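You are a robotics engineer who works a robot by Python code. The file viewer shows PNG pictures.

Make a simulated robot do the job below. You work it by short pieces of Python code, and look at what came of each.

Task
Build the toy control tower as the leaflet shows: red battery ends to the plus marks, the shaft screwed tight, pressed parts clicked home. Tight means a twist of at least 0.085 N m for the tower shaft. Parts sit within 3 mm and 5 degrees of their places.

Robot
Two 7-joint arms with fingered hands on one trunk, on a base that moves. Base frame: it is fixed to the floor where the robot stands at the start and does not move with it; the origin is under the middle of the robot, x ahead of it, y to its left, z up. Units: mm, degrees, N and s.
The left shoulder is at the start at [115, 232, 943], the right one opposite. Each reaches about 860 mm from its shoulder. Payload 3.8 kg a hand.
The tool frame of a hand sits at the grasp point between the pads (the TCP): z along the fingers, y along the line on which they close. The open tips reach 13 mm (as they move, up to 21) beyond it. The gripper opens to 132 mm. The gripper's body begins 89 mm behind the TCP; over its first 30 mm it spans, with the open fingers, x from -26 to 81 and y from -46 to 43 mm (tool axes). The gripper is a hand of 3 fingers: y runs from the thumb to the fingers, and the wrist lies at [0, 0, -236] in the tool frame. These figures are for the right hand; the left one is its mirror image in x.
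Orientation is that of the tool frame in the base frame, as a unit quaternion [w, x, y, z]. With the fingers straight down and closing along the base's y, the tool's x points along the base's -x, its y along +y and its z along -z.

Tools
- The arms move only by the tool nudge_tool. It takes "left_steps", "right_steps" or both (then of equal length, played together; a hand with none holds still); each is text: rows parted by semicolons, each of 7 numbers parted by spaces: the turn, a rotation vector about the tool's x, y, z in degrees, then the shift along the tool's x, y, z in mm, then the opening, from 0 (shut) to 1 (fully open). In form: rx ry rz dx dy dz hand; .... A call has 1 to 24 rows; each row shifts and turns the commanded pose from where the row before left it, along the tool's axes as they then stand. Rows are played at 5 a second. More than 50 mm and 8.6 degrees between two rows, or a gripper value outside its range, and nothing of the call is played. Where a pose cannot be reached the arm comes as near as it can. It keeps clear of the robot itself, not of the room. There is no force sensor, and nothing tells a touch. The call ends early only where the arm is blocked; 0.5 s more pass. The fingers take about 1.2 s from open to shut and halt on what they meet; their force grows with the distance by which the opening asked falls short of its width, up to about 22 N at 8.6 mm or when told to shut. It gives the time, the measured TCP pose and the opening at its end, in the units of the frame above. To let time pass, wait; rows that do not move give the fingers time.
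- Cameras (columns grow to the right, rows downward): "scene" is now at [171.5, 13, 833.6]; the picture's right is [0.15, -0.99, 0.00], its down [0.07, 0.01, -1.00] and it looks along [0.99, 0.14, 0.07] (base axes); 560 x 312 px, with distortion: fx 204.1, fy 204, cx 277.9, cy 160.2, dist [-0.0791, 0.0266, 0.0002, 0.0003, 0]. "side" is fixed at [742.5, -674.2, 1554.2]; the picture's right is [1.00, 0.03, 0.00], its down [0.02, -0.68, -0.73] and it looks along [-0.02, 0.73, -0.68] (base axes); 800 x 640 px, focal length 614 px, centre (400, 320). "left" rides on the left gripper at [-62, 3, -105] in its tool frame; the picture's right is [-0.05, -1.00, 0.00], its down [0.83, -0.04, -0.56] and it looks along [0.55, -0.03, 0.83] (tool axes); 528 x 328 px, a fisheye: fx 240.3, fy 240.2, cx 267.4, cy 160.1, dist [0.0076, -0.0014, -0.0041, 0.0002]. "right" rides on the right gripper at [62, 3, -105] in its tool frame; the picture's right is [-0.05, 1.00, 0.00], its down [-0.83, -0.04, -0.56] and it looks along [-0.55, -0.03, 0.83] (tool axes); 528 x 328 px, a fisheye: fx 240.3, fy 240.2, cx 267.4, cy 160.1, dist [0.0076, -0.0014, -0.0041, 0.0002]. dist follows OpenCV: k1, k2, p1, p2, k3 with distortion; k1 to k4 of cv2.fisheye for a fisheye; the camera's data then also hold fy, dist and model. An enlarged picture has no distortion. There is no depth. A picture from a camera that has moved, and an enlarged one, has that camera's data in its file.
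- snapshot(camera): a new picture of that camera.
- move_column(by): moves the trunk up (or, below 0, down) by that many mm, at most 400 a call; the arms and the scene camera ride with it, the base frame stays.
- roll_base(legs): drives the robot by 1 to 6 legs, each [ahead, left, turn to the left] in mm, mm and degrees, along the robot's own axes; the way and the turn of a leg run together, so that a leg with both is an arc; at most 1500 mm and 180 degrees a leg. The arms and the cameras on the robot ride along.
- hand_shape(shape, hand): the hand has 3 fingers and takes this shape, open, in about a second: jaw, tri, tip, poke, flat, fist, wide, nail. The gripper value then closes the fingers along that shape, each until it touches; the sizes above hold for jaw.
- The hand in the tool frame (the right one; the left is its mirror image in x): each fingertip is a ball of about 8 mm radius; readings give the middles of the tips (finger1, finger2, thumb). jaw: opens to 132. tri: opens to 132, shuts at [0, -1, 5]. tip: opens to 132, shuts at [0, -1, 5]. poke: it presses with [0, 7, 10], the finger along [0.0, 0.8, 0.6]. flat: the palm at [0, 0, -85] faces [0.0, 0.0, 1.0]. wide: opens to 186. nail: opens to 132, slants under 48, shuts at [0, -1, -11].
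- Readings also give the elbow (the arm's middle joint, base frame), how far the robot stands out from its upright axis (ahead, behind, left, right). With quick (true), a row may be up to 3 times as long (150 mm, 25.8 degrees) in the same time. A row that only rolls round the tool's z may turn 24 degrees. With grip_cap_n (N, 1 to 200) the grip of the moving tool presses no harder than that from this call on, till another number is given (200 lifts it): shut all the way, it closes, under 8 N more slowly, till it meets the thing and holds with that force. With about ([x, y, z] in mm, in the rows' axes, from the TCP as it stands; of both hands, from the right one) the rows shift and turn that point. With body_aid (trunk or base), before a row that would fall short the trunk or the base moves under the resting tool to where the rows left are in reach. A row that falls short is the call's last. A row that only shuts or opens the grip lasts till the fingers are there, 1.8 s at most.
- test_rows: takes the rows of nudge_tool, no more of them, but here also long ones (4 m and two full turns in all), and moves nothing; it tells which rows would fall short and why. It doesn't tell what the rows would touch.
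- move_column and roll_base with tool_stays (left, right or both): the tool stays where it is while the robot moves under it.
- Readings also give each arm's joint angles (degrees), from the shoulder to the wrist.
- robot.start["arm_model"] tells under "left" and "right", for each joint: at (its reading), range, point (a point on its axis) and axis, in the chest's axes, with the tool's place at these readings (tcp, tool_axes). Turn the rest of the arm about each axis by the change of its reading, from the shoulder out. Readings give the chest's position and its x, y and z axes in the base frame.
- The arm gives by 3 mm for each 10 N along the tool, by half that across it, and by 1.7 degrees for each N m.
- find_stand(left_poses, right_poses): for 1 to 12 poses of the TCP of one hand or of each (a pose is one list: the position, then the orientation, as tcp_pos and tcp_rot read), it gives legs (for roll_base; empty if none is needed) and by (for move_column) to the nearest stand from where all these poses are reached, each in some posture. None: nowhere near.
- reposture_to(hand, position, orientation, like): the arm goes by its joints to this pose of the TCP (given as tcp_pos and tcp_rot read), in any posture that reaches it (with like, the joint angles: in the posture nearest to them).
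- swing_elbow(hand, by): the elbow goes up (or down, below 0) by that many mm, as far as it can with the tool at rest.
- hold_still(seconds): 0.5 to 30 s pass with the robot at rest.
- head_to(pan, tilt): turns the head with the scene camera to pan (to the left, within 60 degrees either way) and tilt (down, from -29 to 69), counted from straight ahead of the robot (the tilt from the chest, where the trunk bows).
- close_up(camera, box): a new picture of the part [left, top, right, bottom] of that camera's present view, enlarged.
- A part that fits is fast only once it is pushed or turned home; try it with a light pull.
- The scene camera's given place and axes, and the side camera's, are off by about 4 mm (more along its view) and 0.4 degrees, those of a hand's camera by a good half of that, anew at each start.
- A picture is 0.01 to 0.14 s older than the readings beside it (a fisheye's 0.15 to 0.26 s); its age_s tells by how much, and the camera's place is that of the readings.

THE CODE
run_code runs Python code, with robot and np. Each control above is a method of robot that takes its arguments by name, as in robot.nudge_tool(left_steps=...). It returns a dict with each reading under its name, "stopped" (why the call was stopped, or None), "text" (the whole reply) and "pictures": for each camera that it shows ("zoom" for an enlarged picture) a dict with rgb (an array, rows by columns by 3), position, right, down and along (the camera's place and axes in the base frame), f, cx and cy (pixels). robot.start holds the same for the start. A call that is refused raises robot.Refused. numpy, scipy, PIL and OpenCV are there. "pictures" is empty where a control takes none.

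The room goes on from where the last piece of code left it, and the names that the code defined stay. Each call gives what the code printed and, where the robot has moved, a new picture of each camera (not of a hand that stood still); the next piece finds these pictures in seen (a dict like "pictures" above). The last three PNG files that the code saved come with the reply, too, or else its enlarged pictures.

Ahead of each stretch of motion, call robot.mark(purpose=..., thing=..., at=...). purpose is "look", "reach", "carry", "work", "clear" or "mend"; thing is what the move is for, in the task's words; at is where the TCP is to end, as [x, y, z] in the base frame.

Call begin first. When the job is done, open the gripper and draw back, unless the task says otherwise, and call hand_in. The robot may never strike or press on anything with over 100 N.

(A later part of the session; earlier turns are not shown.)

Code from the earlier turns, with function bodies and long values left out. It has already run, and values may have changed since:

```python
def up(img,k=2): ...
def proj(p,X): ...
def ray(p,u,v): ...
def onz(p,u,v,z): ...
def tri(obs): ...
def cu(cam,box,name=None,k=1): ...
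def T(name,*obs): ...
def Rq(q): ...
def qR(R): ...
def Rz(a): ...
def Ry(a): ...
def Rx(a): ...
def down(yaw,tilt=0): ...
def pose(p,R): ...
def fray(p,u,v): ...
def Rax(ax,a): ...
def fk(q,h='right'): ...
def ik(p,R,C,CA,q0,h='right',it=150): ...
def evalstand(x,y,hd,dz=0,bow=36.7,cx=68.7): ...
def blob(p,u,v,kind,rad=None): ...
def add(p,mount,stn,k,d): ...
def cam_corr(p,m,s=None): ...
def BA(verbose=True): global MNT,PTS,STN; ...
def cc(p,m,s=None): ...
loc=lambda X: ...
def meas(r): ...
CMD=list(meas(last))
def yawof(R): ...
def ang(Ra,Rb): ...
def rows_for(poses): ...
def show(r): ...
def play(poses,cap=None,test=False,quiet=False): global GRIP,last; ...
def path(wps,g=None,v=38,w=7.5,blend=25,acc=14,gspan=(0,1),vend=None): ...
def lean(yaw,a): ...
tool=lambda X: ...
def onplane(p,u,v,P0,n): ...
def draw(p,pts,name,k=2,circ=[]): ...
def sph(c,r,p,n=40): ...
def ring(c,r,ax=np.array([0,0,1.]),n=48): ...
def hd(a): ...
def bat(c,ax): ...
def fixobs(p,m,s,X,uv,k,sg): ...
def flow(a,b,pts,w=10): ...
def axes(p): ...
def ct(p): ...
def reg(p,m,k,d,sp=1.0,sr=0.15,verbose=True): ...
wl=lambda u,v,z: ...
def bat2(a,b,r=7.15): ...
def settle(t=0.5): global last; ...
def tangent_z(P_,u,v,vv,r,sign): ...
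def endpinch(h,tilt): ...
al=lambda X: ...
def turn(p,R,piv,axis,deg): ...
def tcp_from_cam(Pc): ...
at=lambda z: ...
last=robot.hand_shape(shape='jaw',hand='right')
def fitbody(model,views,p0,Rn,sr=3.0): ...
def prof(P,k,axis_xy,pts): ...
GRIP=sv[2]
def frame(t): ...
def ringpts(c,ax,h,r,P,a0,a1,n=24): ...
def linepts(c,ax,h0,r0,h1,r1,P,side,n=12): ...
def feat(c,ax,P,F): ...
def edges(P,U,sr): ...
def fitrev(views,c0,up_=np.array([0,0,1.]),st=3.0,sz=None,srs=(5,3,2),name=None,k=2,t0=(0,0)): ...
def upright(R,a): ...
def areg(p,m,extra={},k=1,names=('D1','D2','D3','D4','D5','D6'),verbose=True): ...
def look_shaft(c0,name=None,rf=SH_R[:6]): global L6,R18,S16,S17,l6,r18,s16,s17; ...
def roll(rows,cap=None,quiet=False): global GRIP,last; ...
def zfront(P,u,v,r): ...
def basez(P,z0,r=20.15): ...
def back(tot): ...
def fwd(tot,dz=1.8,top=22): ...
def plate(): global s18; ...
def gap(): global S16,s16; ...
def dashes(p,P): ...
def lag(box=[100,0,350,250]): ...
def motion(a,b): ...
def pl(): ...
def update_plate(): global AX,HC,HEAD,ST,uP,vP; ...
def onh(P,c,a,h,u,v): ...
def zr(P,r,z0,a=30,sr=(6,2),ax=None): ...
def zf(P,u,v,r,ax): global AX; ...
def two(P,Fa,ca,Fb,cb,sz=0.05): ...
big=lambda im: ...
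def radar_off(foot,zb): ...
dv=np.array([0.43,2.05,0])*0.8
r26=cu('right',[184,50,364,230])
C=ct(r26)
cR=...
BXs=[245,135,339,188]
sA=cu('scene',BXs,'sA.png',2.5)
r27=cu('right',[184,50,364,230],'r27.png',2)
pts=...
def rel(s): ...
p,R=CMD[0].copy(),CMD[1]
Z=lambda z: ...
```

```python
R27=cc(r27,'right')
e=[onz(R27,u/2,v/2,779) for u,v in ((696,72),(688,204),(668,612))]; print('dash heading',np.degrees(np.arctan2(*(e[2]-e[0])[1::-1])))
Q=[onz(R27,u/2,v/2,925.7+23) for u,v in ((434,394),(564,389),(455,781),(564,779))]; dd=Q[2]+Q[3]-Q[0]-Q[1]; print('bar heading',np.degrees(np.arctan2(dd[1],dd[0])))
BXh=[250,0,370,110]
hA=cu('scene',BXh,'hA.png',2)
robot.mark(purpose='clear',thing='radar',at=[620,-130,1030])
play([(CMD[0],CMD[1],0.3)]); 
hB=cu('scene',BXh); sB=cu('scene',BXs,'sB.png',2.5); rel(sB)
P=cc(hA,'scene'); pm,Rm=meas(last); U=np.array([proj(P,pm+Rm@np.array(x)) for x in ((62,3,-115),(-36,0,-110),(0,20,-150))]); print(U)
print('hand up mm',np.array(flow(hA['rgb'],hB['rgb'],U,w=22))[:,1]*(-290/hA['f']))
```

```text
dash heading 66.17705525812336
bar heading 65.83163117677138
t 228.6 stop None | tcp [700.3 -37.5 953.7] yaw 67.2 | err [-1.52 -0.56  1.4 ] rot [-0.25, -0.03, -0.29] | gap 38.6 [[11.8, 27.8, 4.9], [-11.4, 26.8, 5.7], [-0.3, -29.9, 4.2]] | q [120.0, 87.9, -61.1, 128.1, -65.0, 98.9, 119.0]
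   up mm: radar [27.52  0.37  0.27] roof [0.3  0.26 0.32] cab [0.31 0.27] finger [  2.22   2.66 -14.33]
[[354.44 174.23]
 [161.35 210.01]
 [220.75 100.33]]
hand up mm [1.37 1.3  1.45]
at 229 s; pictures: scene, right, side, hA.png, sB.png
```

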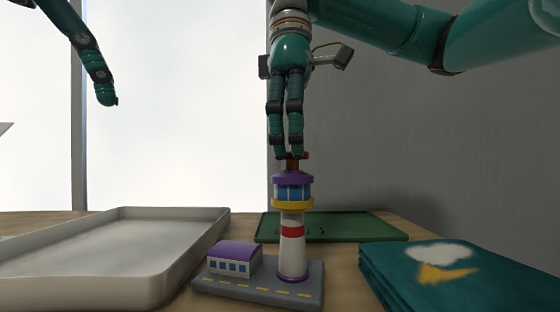

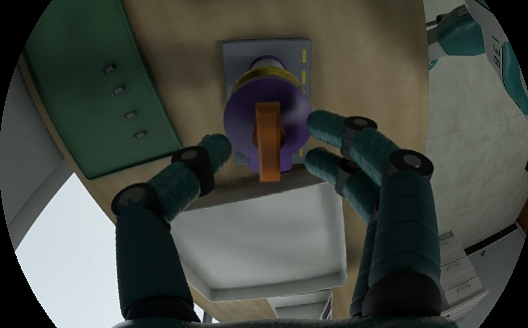

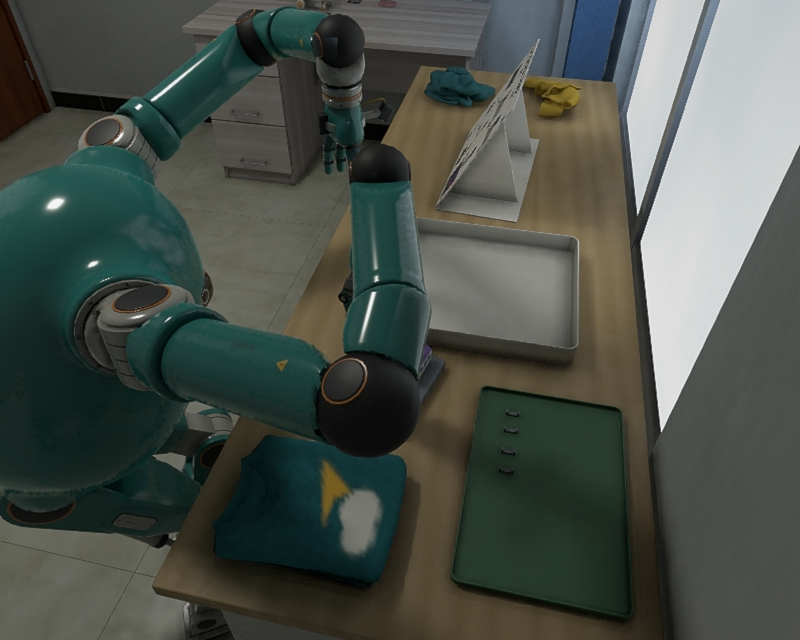

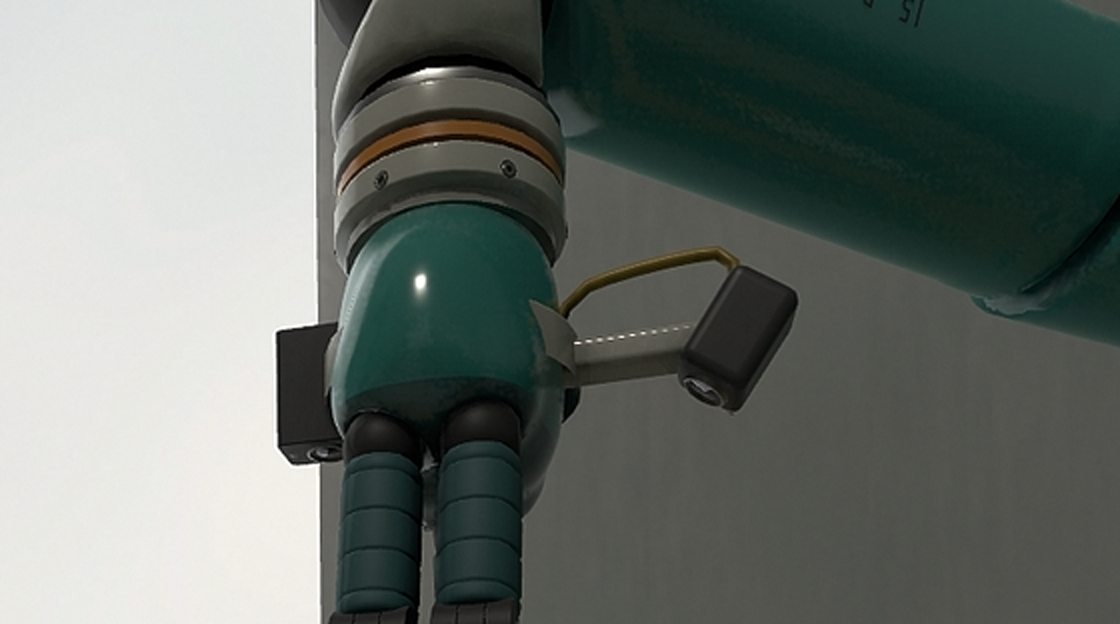

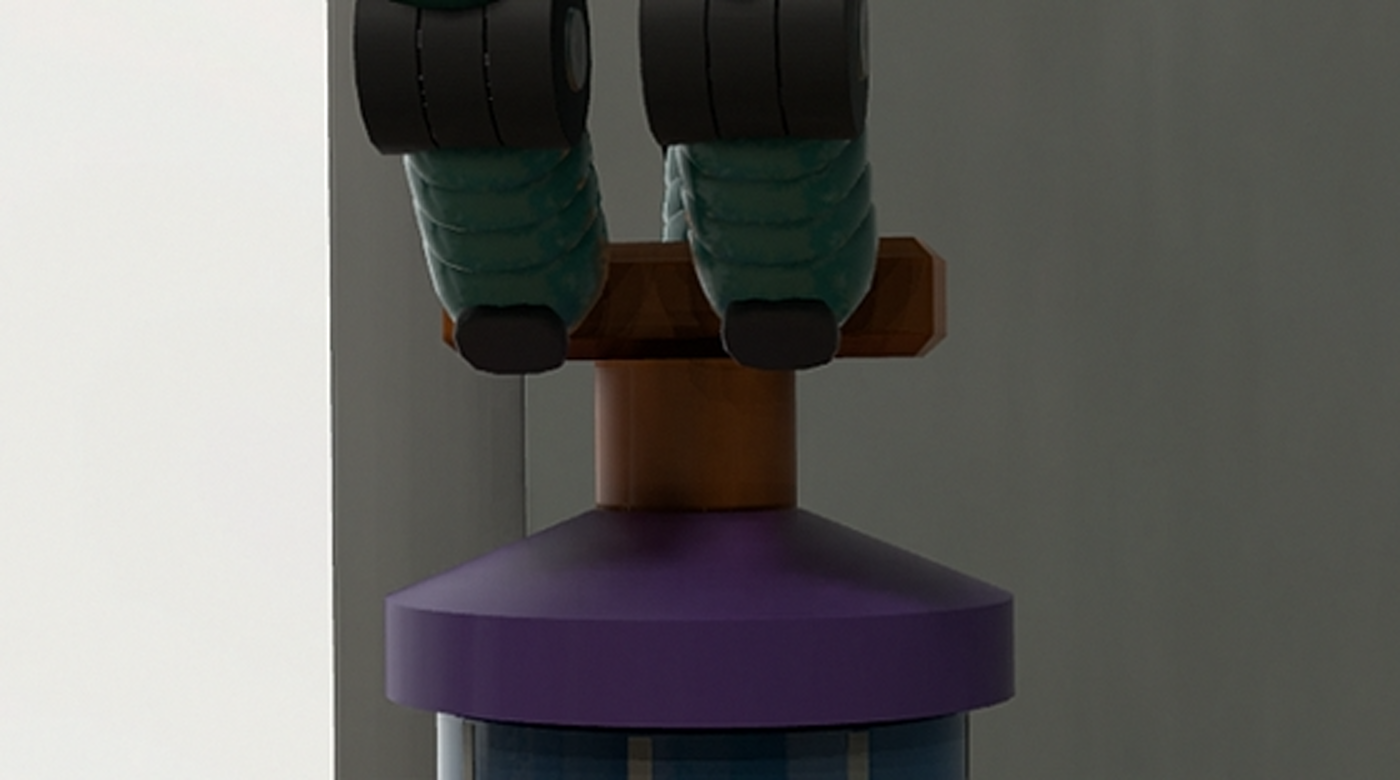

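```python
p,R=CMD[0].copy(),CMD[1]
tg=np.array([700,-190,1020.])
robot.mark(purpose='clear',thing='radar',at=tg.tolist())
ps=path([(p+[0,0,45],R),(tg,R)],g=1.0,v=36,blend=18,acc=12,gspan=(0.05,0.9))
for a in ps: print(a[0],round(a[2],2))
play(ps); settle()
f1=cu('scene',[130,135,455,312],'f1.png',2.5)
f2=cu('side',[310,305,480,441],'f2.png',1.4)
f3=cu('left',[385,75,515,205],'f3.png',2)
```

```text
[701.82 -36.94 959.6 ] 0.3
[701.82 -36.94 976.67] 0.36
[701.72 -45.47 996.13] 0.47
[ 701.37  -75.15 1002.97] 0.6
[ 700.99 -107.27 1007.73] 0.74
[ 700.6  -139.36 1012.49] 0.87
[ 700.29 -165.9  1016.43] 0.98
[ 700.09 -182.78 1018.93] 1.0
[ 700. -190. 1020.] 1.0
t 230.9 stop None | tcp [ 699.8 -191.  1020.9] yaw 67.2 | err [-0.2 -1.   0.9] rot [-0.22, 0.13, -0.29] | gap 130.7 [[12.2, 74.0, 5.9], [-12.1, 75.0, 5.6], [-0.1, -75.3, 3.6]] | q [123.9, 117.0, -57.7, 125.8, -54.8, 109.8, 93.1]
t 231.4 stop None | tcp [ 699.8 -190.8 1020.8] yaw 67.2 | err [-0.2 -0.8  0.8] rot [-0.25, -0.03, -0.29] | gap 131.7 [[12.2, 74.0, 5.9], [-12.1, 75.0, 5.6], [0.2, -76.0, 3.3]] | q [123.8, 116.9, -57.6, 125.8, -54.8, 109.9, 93.3]
at 231 s; pictures: scene, right, side, f1.png, f2.png, f3.png
```

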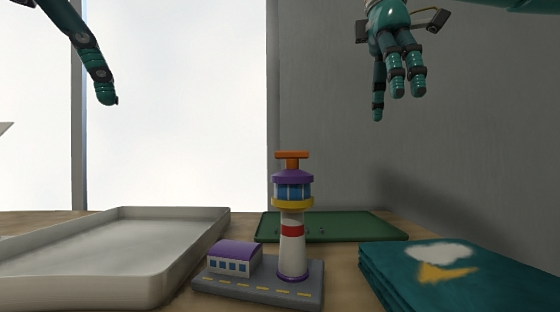

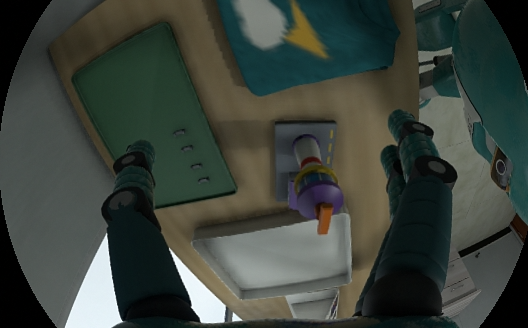

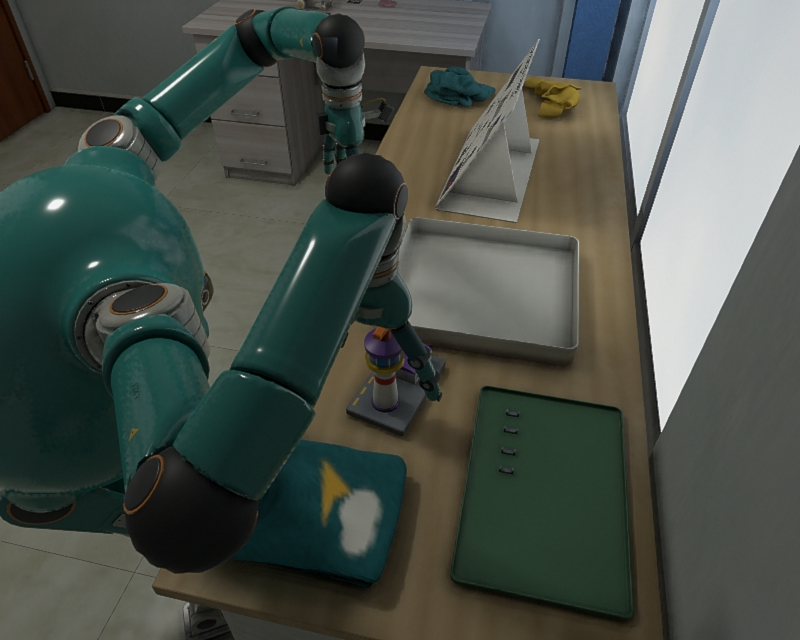

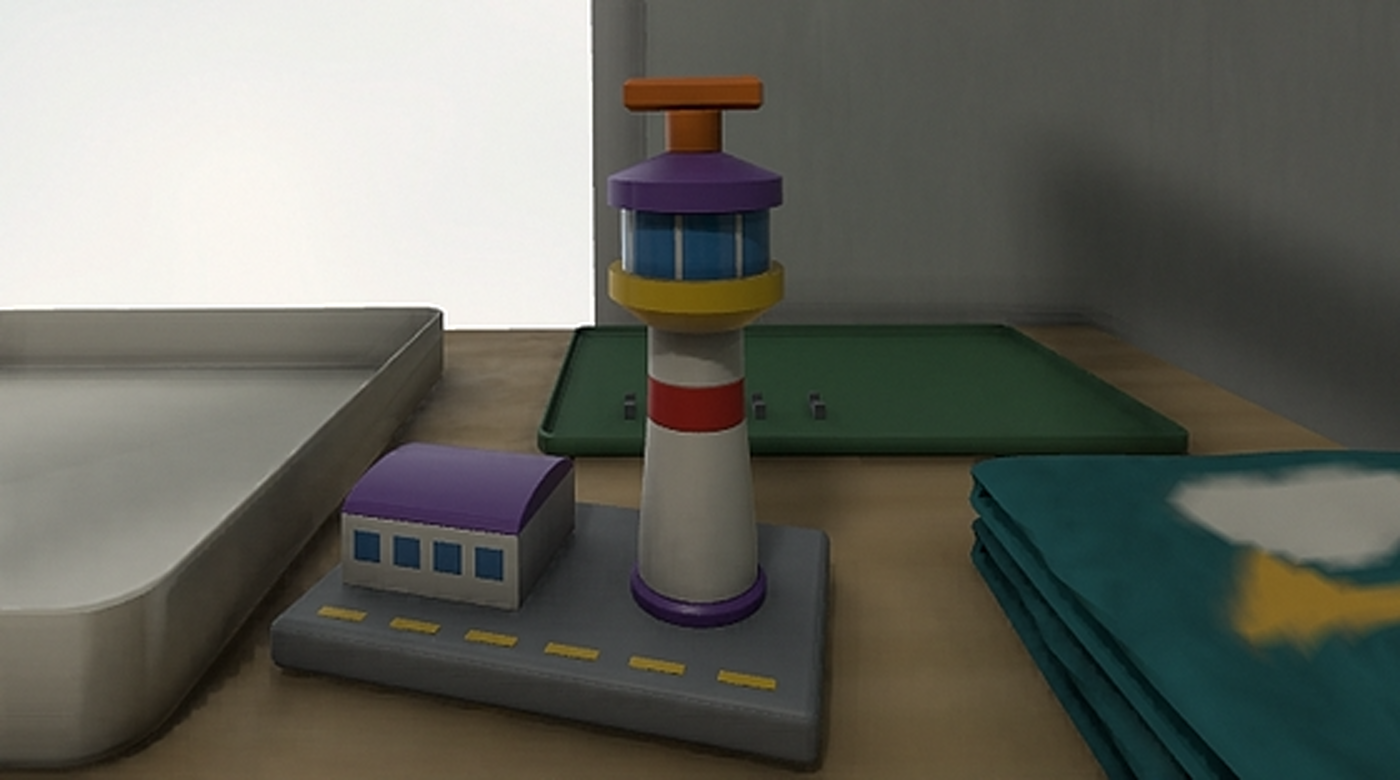

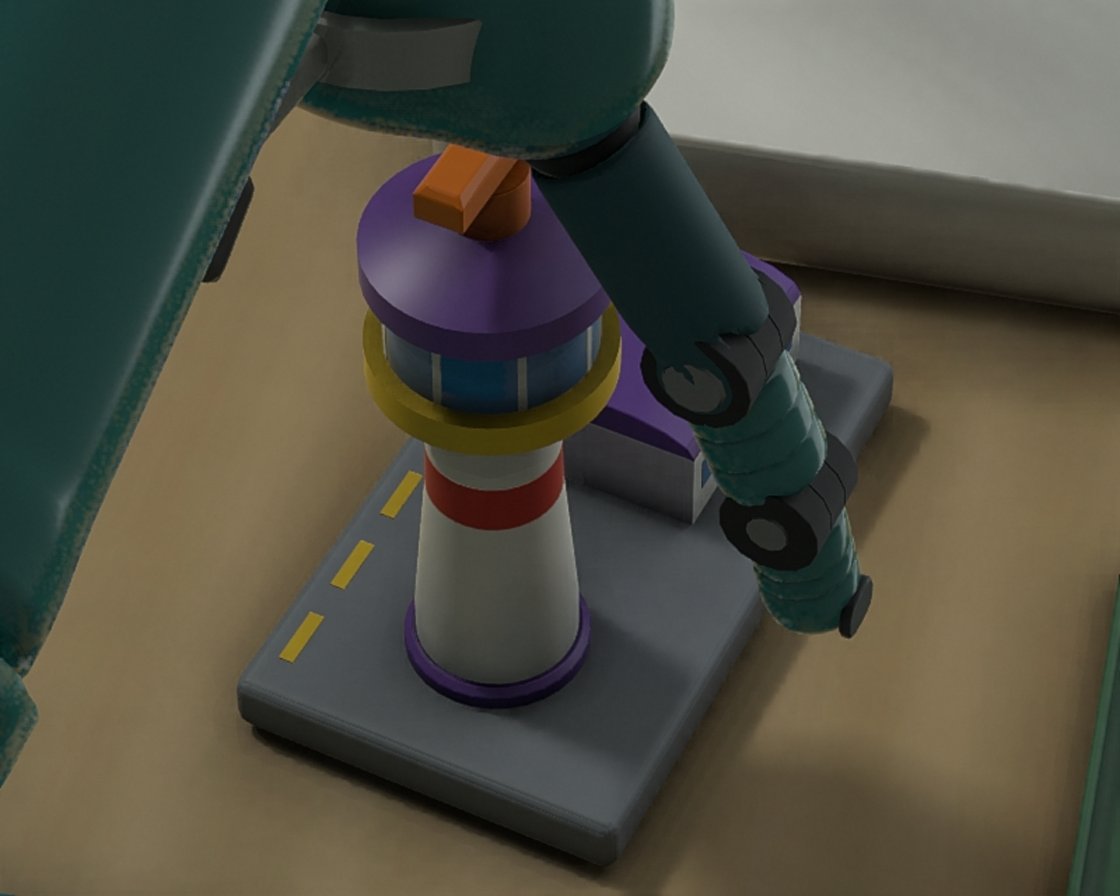

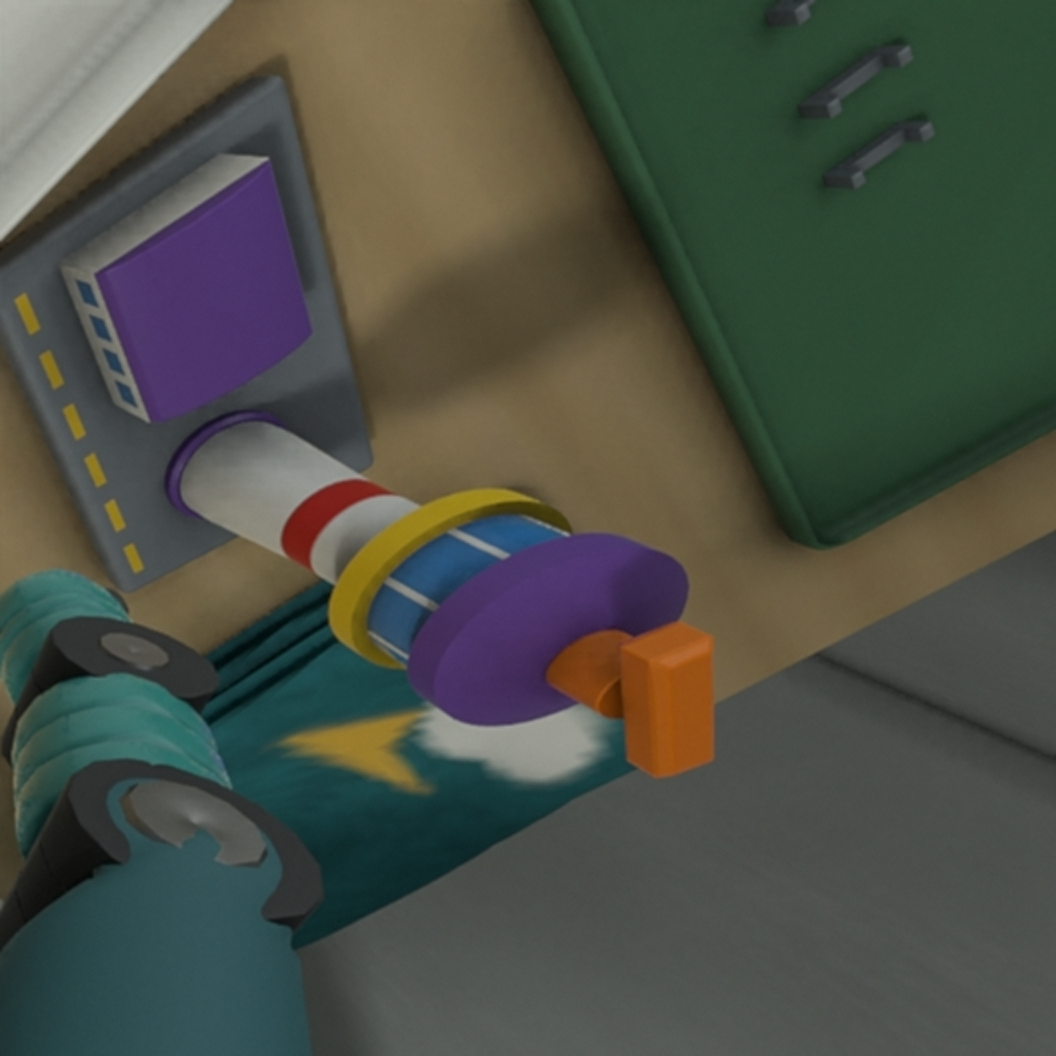

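Request:
hand_in()

```text
Handed in.
```

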